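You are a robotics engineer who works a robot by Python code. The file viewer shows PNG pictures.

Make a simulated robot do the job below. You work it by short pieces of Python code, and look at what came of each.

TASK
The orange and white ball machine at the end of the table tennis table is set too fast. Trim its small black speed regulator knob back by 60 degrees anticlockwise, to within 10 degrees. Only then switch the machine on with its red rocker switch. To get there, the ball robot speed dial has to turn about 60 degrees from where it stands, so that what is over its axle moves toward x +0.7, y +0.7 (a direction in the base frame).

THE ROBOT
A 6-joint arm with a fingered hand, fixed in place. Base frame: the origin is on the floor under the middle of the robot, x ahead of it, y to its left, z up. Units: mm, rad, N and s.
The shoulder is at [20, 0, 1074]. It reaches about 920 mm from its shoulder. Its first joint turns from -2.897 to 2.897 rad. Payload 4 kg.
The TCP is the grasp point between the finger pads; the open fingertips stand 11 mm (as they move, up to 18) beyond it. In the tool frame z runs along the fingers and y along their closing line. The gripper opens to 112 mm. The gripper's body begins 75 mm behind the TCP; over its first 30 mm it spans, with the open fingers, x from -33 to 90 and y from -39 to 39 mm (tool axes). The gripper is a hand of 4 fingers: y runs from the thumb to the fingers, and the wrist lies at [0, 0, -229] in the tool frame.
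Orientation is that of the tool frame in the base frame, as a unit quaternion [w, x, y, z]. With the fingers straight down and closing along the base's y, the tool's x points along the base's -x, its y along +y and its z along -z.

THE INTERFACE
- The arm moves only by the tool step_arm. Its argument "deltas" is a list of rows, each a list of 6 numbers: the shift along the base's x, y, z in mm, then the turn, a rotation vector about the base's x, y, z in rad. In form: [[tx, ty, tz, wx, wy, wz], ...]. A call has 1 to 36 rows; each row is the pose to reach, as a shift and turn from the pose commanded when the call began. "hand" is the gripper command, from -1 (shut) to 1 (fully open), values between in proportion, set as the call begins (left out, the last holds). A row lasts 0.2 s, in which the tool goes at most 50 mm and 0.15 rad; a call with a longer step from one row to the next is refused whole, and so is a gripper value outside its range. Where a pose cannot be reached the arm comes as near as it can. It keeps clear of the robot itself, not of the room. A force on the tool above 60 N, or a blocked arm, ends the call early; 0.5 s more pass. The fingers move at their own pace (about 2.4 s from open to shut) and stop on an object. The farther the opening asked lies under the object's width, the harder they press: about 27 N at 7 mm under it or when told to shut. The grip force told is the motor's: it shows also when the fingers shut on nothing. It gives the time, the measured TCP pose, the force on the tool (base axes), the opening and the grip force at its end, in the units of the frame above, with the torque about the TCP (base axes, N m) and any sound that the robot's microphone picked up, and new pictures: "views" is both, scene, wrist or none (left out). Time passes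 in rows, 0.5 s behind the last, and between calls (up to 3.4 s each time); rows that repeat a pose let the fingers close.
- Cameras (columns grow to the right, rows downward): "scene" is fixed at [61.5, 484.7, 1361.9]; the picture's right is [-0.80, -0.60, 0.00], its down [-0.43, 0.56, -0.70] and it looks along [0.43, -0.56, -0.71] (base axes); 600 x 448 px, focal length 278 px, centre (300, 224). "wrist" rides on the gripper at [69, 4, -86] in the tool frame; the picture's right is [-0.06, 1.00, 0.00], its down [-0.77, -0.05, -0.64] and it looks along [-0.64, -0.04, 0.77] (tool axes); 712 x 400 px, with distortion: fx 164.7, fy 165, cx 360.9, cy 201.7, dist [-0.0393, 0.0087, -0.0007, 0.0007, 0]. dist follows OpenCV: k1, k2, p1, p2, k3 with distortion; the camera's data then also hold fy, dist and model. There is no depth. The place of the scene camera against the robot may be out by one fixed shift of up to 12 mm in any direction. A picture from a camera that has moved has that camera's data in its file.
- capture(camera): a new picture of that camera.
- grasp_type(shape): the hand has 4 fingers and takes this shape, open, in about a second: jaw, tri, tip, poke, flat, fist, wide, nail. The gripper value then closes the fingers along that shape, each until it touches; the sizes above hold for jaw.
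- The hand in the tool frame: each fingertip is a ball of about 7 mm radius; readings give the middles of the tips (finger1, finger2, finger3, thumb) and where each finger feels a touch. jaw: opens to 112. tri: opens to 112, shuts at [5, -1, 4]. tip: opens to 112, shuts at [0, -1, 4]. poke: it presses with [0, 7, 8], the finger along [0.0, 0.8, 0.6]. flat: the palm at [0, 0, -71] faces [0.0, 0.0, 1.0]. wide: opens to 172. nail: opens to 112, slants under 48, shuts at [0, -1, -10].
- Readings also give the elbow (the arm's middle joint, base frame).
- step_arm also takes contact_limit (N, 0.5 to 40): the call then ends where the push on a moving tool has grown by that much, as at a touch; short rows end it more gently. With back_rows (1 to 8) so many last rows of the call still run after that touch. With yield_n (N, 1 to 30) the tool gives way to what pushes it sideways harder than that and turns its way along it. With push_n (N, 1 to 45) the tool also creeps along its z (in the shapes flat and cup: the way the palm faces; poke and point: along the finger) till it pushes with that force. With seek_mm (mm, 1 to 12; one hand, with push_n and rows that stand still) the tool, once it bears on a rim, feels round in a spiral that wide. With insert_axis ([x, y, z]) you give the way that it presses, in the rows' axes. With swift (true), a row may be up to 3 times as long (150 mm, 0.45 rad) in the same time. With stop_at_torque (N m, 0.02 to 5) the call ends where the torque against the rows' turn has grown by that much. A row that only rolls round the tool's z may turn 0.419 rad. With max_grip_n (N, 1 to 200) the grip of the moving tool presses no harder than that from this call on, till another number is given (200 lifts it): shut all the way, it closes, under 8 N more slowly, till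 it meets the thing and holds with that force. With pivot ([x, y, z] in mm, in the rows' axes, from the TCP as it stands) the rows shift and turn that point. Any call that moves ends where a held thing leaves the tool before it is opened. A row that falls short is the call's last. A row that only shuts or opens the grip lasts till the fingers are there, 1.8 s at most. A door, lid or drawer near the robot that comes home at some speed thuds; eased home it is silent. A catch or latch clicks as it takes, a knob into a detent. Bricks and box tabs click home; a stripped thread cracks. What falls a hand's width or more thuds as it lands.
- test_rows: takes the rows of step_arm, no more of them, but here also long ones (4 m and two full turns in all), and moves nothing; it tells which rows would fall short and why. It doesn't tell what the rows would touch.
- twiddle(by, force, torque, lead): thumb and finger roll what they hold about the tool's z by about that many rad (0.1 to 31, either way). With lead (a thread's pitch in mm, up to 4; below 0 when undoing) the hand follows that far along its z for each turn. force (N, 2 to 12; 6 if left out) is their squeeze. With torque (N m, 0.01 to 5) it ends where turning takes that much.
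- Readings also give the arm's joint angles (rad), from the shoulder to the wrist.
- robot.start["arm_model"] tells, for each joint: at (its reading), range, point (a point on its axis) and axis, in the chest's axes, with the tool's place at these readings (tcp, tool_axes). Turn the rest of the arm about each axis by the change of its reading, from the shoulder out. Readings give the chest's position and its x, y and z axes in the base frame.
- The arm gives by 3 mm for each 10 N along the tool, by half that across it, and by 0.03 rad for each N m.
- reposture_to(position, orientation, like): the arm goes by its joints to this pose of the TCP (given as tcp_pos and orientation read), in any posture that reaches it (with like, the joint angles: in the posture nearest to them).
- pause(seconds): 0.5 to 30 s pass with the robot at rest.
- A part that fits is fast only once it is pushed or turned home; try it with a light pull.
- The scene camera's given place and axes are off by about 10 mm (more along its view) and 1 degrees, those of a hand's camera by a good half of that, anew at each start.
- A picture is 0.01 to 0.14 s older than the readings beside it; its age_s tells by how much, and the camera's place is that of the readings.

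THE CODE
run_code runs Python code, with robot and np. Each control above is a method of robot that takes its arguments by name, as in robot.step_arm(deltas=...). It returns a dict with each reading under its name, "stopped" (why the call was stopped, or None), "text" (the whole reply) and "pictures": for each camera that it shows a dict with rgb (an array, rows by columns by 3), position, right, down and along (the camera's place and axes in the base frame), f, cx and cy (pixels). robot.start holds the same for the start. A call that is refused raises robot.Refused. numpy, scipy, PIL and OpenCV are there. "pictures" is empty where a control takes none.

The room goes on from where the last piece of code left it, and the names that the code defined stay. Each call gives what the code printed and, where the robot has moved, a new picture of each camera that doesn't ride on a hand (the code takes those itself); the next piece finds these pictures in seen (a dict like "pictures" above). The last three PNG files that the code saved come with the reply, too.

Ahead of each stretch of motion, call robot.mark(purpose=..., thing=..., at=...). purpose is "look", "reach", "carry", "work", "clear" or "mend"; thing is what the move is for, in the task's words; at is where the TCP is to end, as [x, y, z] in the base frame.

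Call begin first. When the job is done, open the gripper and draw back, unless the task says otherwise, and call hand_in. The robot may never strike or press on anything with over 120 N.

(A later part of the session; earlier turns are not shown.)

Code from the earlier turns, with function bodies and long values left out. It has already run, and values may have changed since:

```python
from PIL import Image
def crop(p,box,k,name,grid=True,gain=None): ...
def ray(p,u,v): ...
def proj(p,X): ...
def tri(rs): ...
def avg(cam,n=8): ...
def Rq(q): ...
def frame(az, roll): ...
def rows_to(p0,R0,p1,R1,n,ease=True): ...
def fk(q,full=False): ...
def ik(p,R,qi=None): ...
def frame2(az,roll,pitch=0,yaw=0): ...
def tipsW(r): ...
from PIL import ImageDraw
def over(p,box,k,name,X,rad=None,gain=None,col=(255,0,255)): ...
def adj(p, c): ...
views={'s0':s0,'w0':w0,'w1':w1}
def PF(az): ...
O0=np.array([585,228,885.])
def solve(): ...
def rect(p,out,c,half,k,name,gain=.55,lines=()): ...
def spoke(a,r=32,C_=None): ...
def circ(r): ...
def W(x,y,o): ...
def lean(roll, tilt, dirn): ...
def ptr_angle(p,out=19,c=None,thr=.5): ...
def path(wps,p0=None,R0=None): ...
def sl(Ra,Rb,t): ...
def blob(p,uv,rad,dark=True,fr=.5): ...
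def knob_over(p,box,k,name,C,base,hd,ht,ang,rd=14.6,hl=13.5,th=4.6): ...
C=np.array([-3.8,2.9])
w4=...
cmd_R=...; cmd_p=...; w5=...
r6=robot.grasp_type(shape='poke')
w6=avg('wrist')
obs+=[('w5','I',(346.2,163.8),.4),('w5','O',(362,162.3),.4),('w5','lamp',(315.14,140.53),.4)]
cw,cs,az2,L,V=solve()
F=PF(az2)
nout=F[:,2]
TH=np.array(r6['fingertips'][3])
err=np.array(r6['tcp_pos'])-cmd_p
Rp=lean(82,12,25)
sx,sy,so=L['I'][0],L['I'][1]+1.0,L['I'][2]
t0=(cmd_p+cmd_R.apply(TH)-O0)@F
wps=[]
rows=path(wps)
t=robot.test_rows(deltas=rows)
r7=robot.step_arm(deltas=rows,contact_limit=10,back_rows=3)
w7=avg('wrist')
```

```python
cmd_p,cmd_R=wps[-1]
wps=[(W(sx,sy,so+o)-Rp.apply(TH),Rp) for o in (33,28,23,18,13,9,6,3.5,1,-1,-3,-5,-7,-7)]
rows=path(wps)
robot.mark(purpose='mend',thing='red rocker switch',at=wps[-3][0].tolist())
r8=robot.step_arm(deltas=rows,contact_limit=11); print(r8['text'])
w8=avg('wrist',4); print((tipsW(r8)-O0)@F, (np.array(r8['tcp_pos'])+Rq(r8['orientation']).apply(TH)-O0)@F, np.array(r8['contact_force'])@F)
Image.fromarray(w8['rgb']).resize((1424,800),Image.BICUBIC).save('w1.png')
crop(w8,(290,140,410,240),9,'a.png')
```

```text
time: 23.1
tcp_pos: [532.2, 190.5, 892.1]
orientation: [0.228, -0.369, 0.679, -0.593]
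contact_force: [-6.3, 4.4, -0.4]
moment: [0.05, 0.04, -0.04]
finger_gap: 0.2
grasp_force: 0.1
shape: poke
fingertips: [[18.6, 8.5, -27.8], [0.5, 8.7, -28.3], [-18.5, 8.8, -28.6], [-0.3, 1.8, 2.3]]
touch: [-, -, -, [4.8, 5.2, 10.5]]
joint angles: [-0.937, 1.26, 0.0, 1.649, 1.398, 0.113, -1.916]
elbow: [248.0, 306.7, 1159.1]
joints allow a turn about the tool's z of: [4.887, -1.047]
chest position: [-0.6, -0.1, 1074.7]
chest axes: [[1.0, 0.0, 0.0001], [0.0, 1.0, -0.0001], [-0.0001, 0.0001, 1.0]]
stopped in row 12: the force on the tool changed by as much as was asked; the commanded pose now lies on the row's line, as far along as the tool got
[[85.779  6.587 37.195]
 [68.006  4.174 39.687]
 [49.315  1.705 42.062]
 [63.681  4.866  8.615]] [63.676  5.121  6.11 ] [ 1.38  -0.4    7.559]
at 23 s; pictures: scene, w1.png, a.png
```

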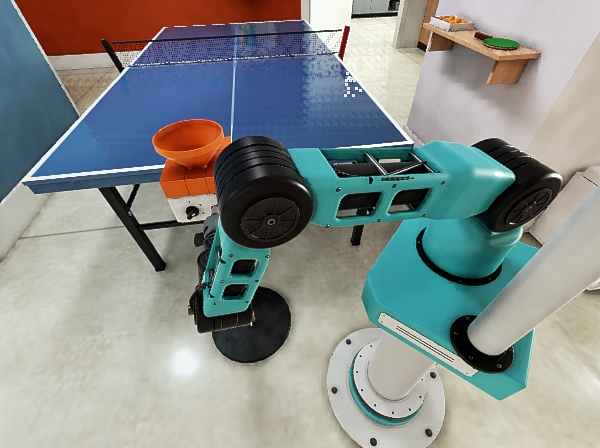

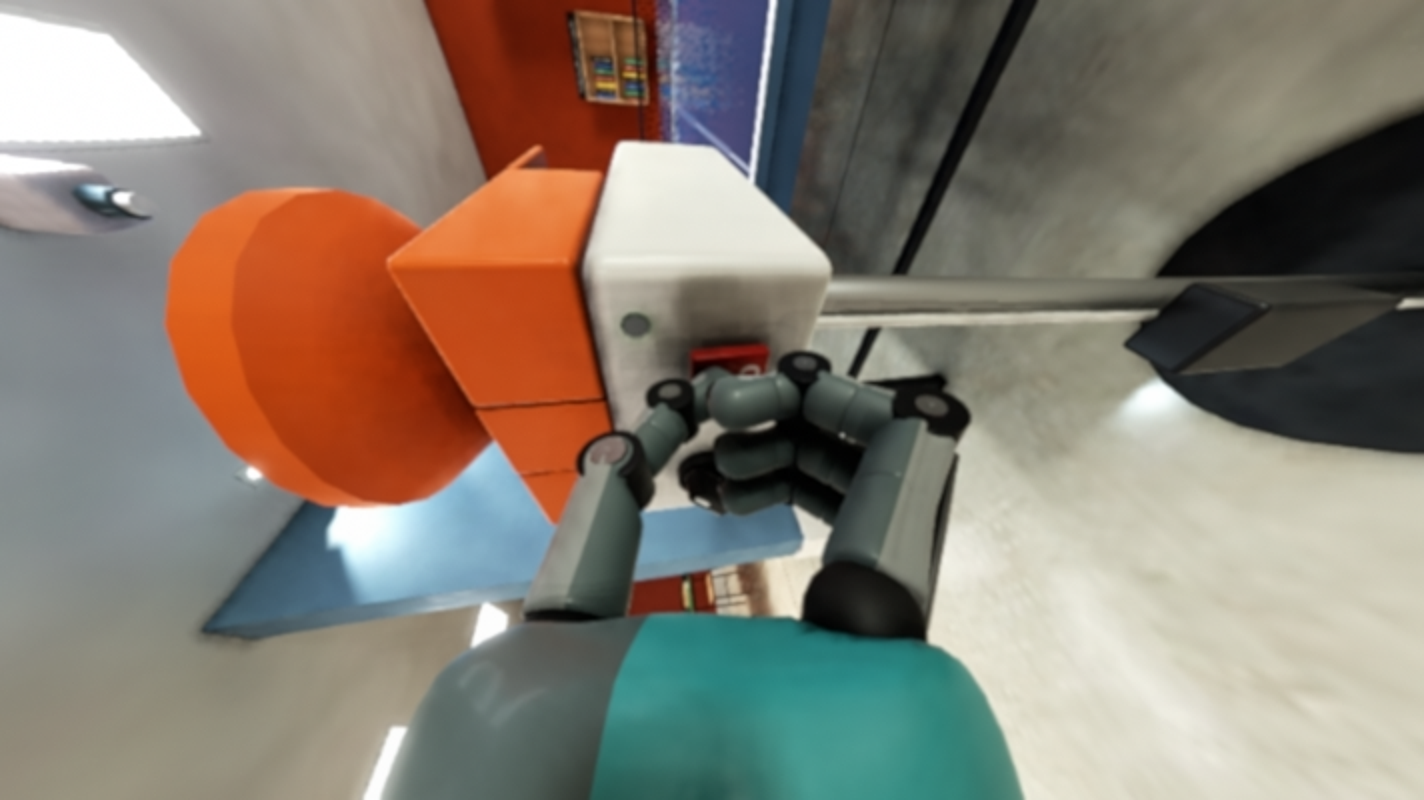

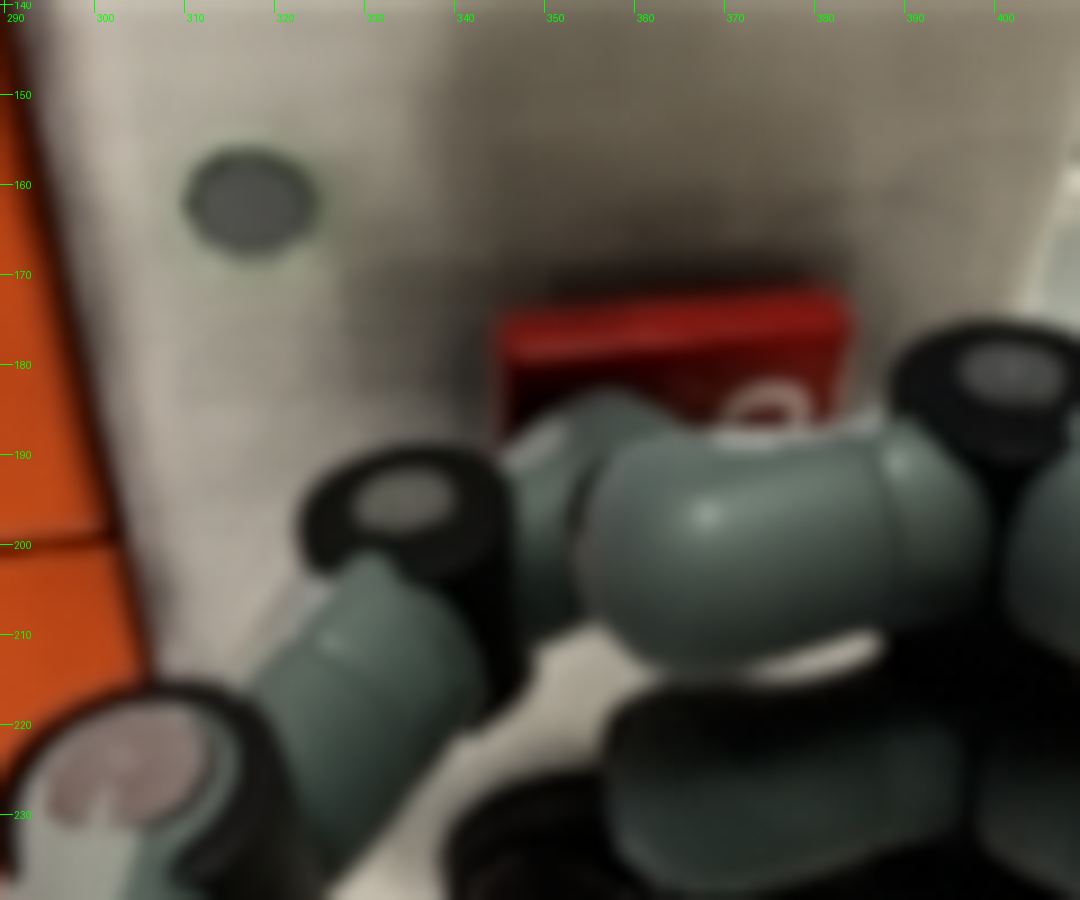

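```python
def rocker_over(p,box,k,name,lampuv=None):
    crop(p,box,k,name,gain=.7); im=Image.open(name); d=ImageDraw.Draw(im)
    off=np.zeros(2) if lampuv is None else np.array(lampuv)-proj(p,W(*L['lamp']))[0]
    print('off',off)
    for sg,col in((1,(0,255,255)),(-1,(255,255,0))):
        P3=[(x,-3.8+y,-1.3+sg*y*.135) for x,y in((55.5,-14.6),(73.4,-14.6),(73.4,14.6),(55.5,14.6),(55.5,-14.6))]
        d.line([tuple((u+off-box[:2]+.5)*k) for u in proj(p,O0+np.array(P3)@F.T)],fill=col)
    im.save(name)
w8=avg('wrist',8)
rocker_over(adj(w8,cw),(300,145,400,210),11,'a.png',blob(w8,(317.3,162),11))
rocker_over(adj(w7,cw),(300,120,400,185),11,'b.png',blob(w7,(318.5,138.5),8))
print(w8['rgbf'][160:165,315:320].mean((0,1)),w7['rgbf'][137:141,317:321].mean((0,1)))
print(Rq(r8['orientation']).apply(np.array([4.8,5.2,10.5]))@F+(np.array(r8['tcp_pos'])-O0)@F)
s8=avg('scene',4); crop(s8,(170,180,250,235),12,'c.png')
```

```text
off [ 8.497 -1.612]
off [ 0.302 -1.315]
[254.68 254.88 254.61] [26.523 25.695 20.273]
[68.527  0.625  0.657]
at 26 s; pictures: a.png, b.png, c.png
```

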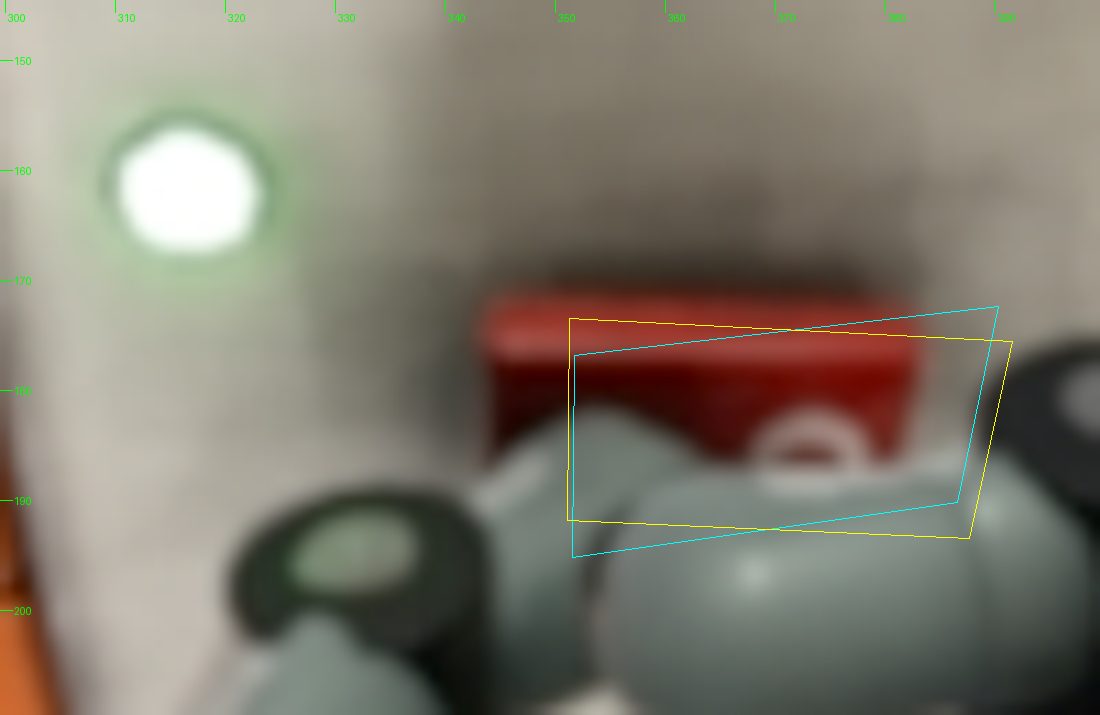

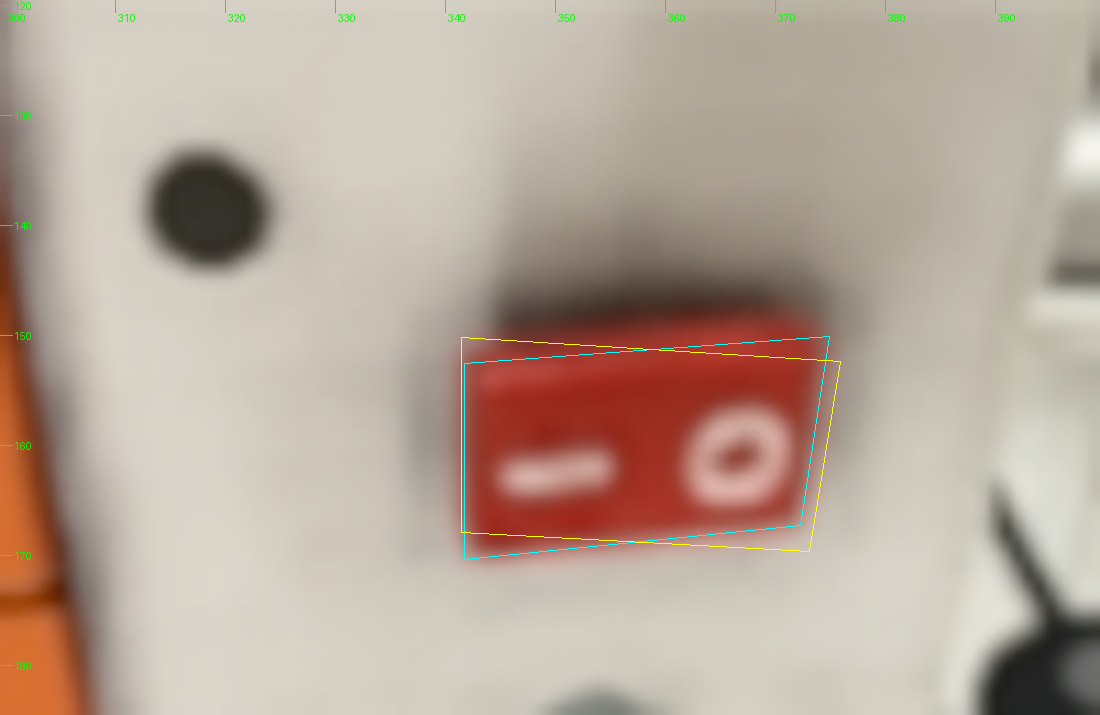

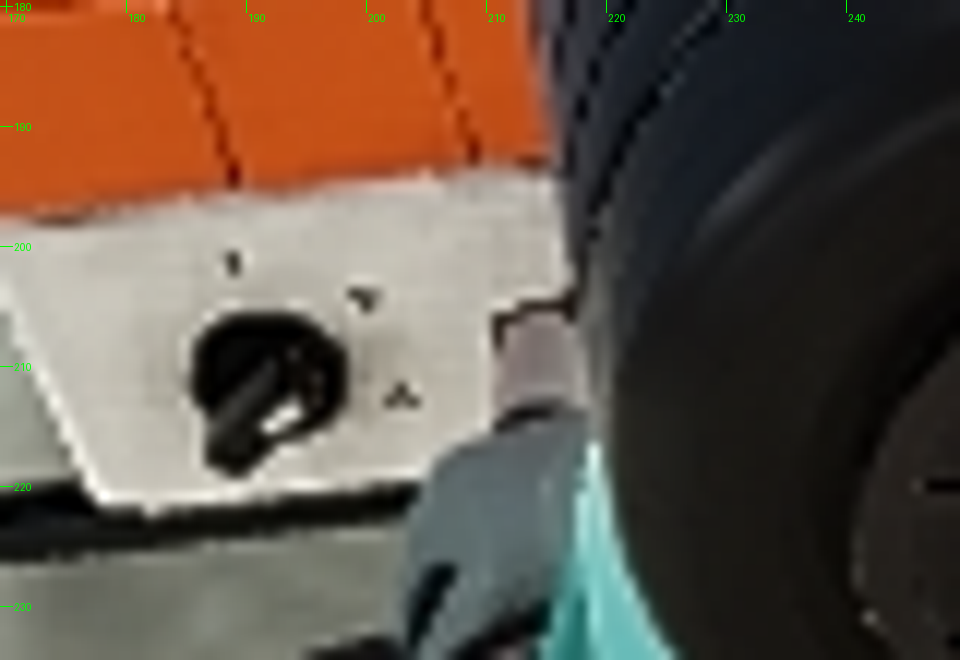

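```python
p0=np.array(r8['tcp_pos'],float); R0=Rq(r8['orientation'])
Re=lean(82,17,20)
wps=[(p0+nout*o+np.array([0,0,u]),sl(R0,Re,t)) for o,u,t in((6,0,0),(18,0,.1),(38,2,.35),(62,6,.65),(82,10,.9),(92,12,1))]
rows=path(wps,p0,R0); t=robot.test_rows(deltas=rows); print(t['text'])
if 'every row is in reach' in t['text']:
    robot.mark(purpose='clear',thing='red rocker switch',at=wps[-1][0].tolist())
    r9=robot.step_arm(deltas=rows,hand=1,max_grip_n=200); print(r9['text'])
    r10=robot.grasp_type(shape='jaw'); print(r10['text'])
    w9=avg('wrist'); print((tipsW(r10)-O0)@F)
    Image.fromarray(w9['rgb']).resize((1424,800),Image.BICUBIC).save('w1.png')
    rocker_over(adj(w9,cw),(305,105,405,205),10,'a.png')
    rect(adj(w9,cw),L['ptr'][2],C,32,14,'b.png',lines=[spoke(50),circ(14.6)])
```

```text
every row is in reach
fingertips at the last pose, as now bent (base frame): [[434.0, 256.0, 905.0], [445.0, 271.0, 902.0], [457.0, 286.0, 900.0], [471.0, 252.0, 903.0]]
time: 29.9
tcp_pos: [469.8, 254.2, 903.9]
orientation: [0.226, -0.386, 0.695, -0.563]
contact_force: [-0.6, -0.9, 0.8]
moment: [0.03, -0.01, -0.02]
finger_gap: 0.2
grasp_force: 0.0
shape: poke
fingertips: [[18.6, 8.5, -27.8], [0.5, 8.7, -28.3], [-18.5, 8.8, -28.6], [-0.4, -0.3, 2.9]]
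joint angles: [-1.114, 1.19, 0.0, 1.676, 1.365, 0.283, -1.915]
elbow: [187.5, 336.7, 1183.5]
joints allow a turn about the tool's z of: [4.887, -1.047]
chest position: [-0.5, -0.2, 1074.7]
chest axes: [[1.0, 0.0, 0.0], [0.0, 1.0, 0.0], [0.0, 0.0, 1.0]]
time: 30.8
tcp_pos: [470.0, 253.7, 903.6]
orientation: [0.226, -0.386, 0.695, -0.563]
contact_force: [-0.2, 0.7, 0.0]
moment: [-0.05, 0.05, 0.01]
finger_gap: 111.8
grasp_force: 0.0
shape: jaw
fingertips: [[19.4, 62.0, 4.8], [-0.1, 60.9, 4.8], [-18.5, 61.9, 4.6], [-0.8, -59.6, 4.9]]
joint angles: [-1.114, 1.19, 0.0, 1.676, 1.365, 0.283, -1.913]
elbow: [186.4, 338.1, 1184.4]
chest position: [-0.5, -0.2, 1074.7]
chest axes: [[1.0, 0.0, 0.0], [0.0, 1.0, 0.0], [0.0, 0.0, 1.0]]
[[ 91.649 -39.662 107.17 ]
 [ 72.316 -40.959 109.626]
 [ 54.406 -44.08  112.64 ]
 [ 53.246  74.246  79.881]]
off [0. 0.]
at 31 s; pictures: scene, w1.png, a.png, b.png
```

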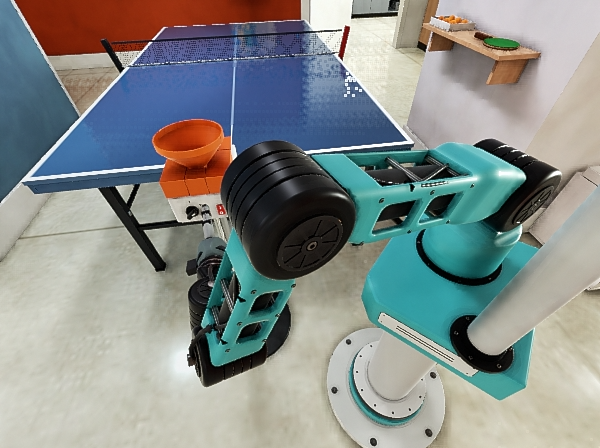

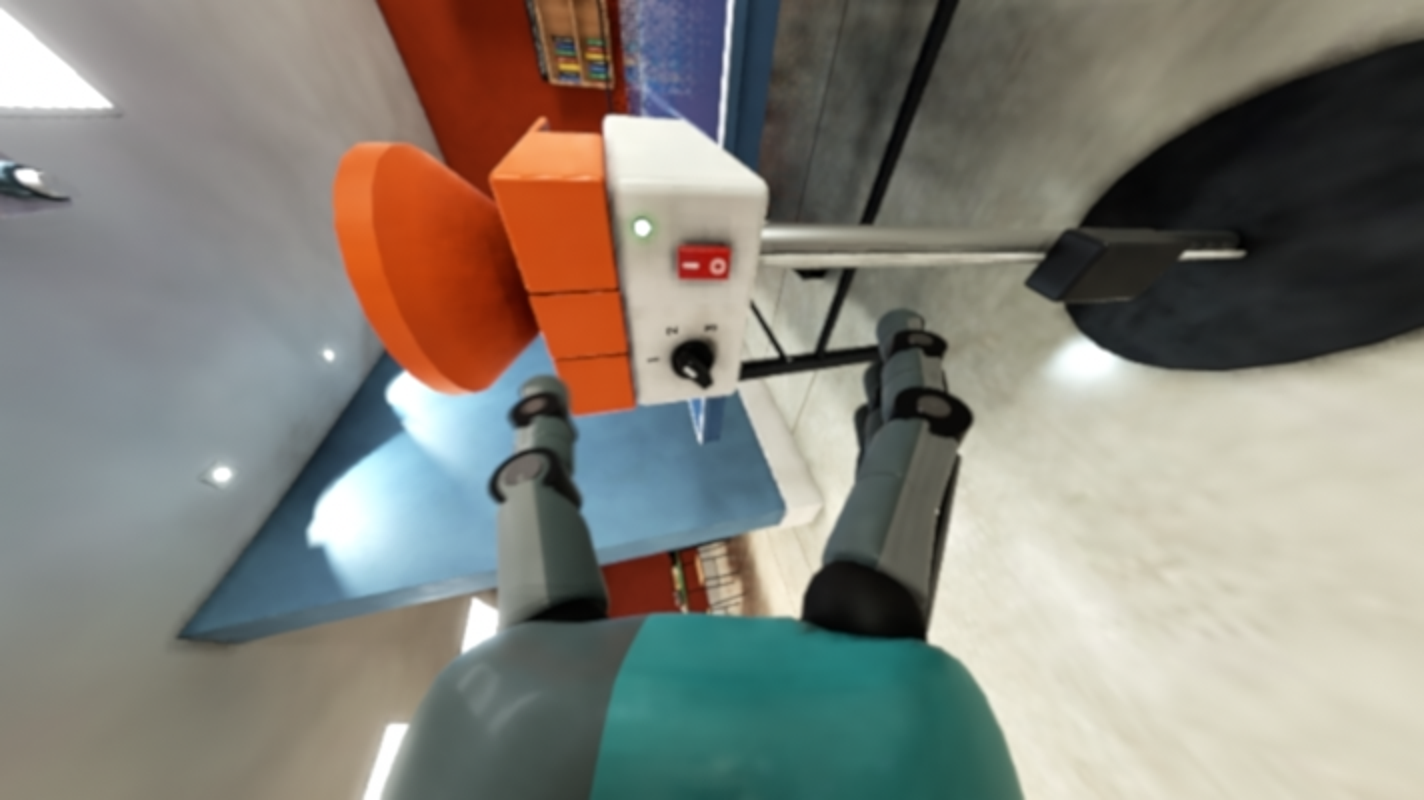

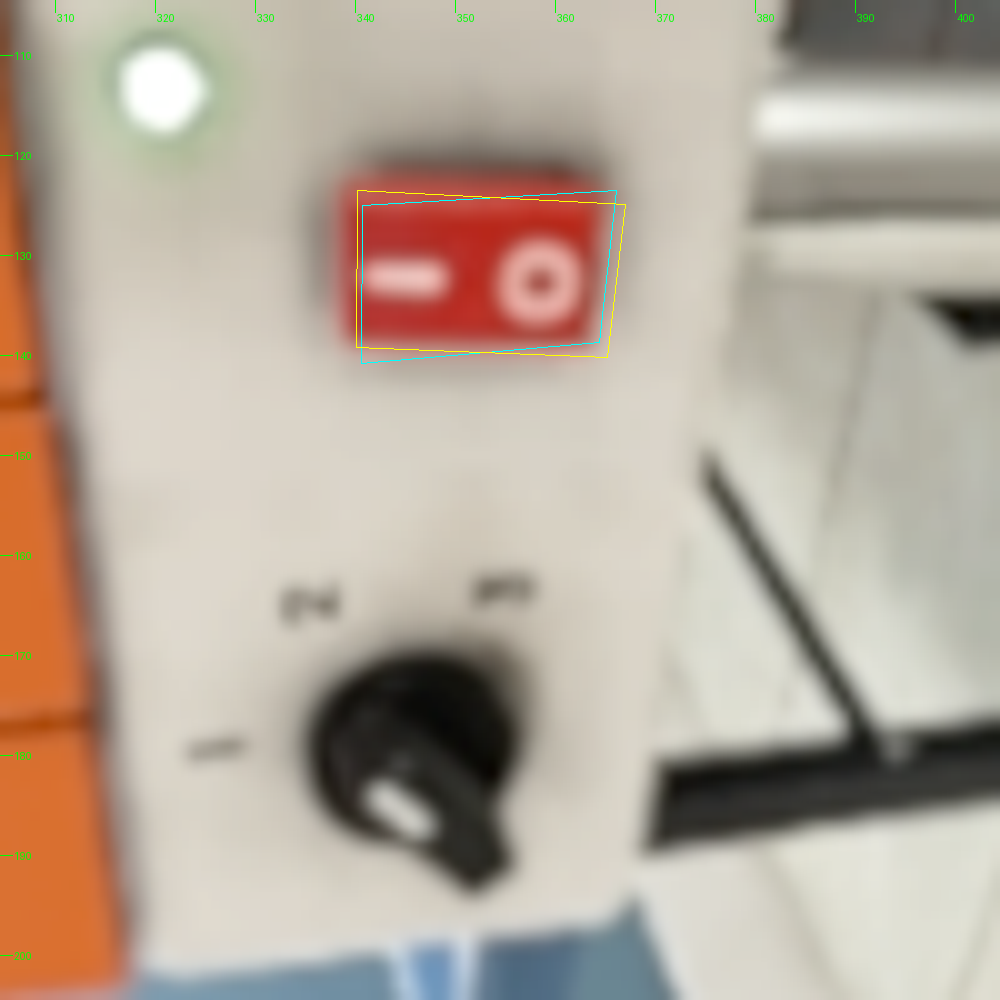

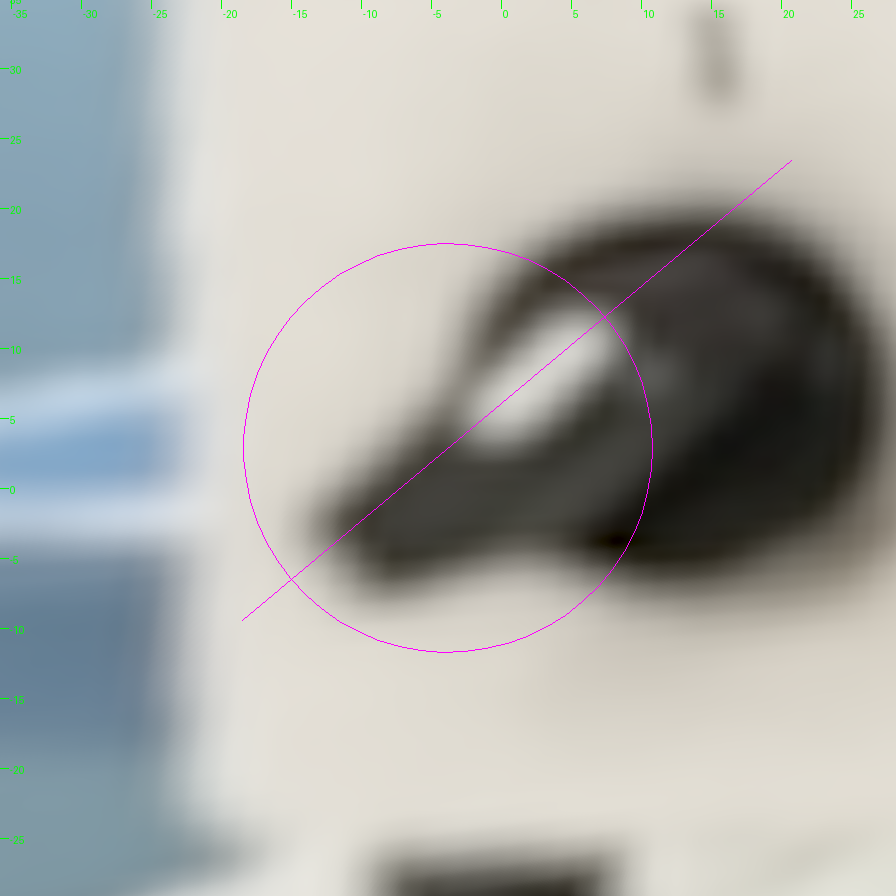

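Request:
hand_in()

```text
Handed in.
```

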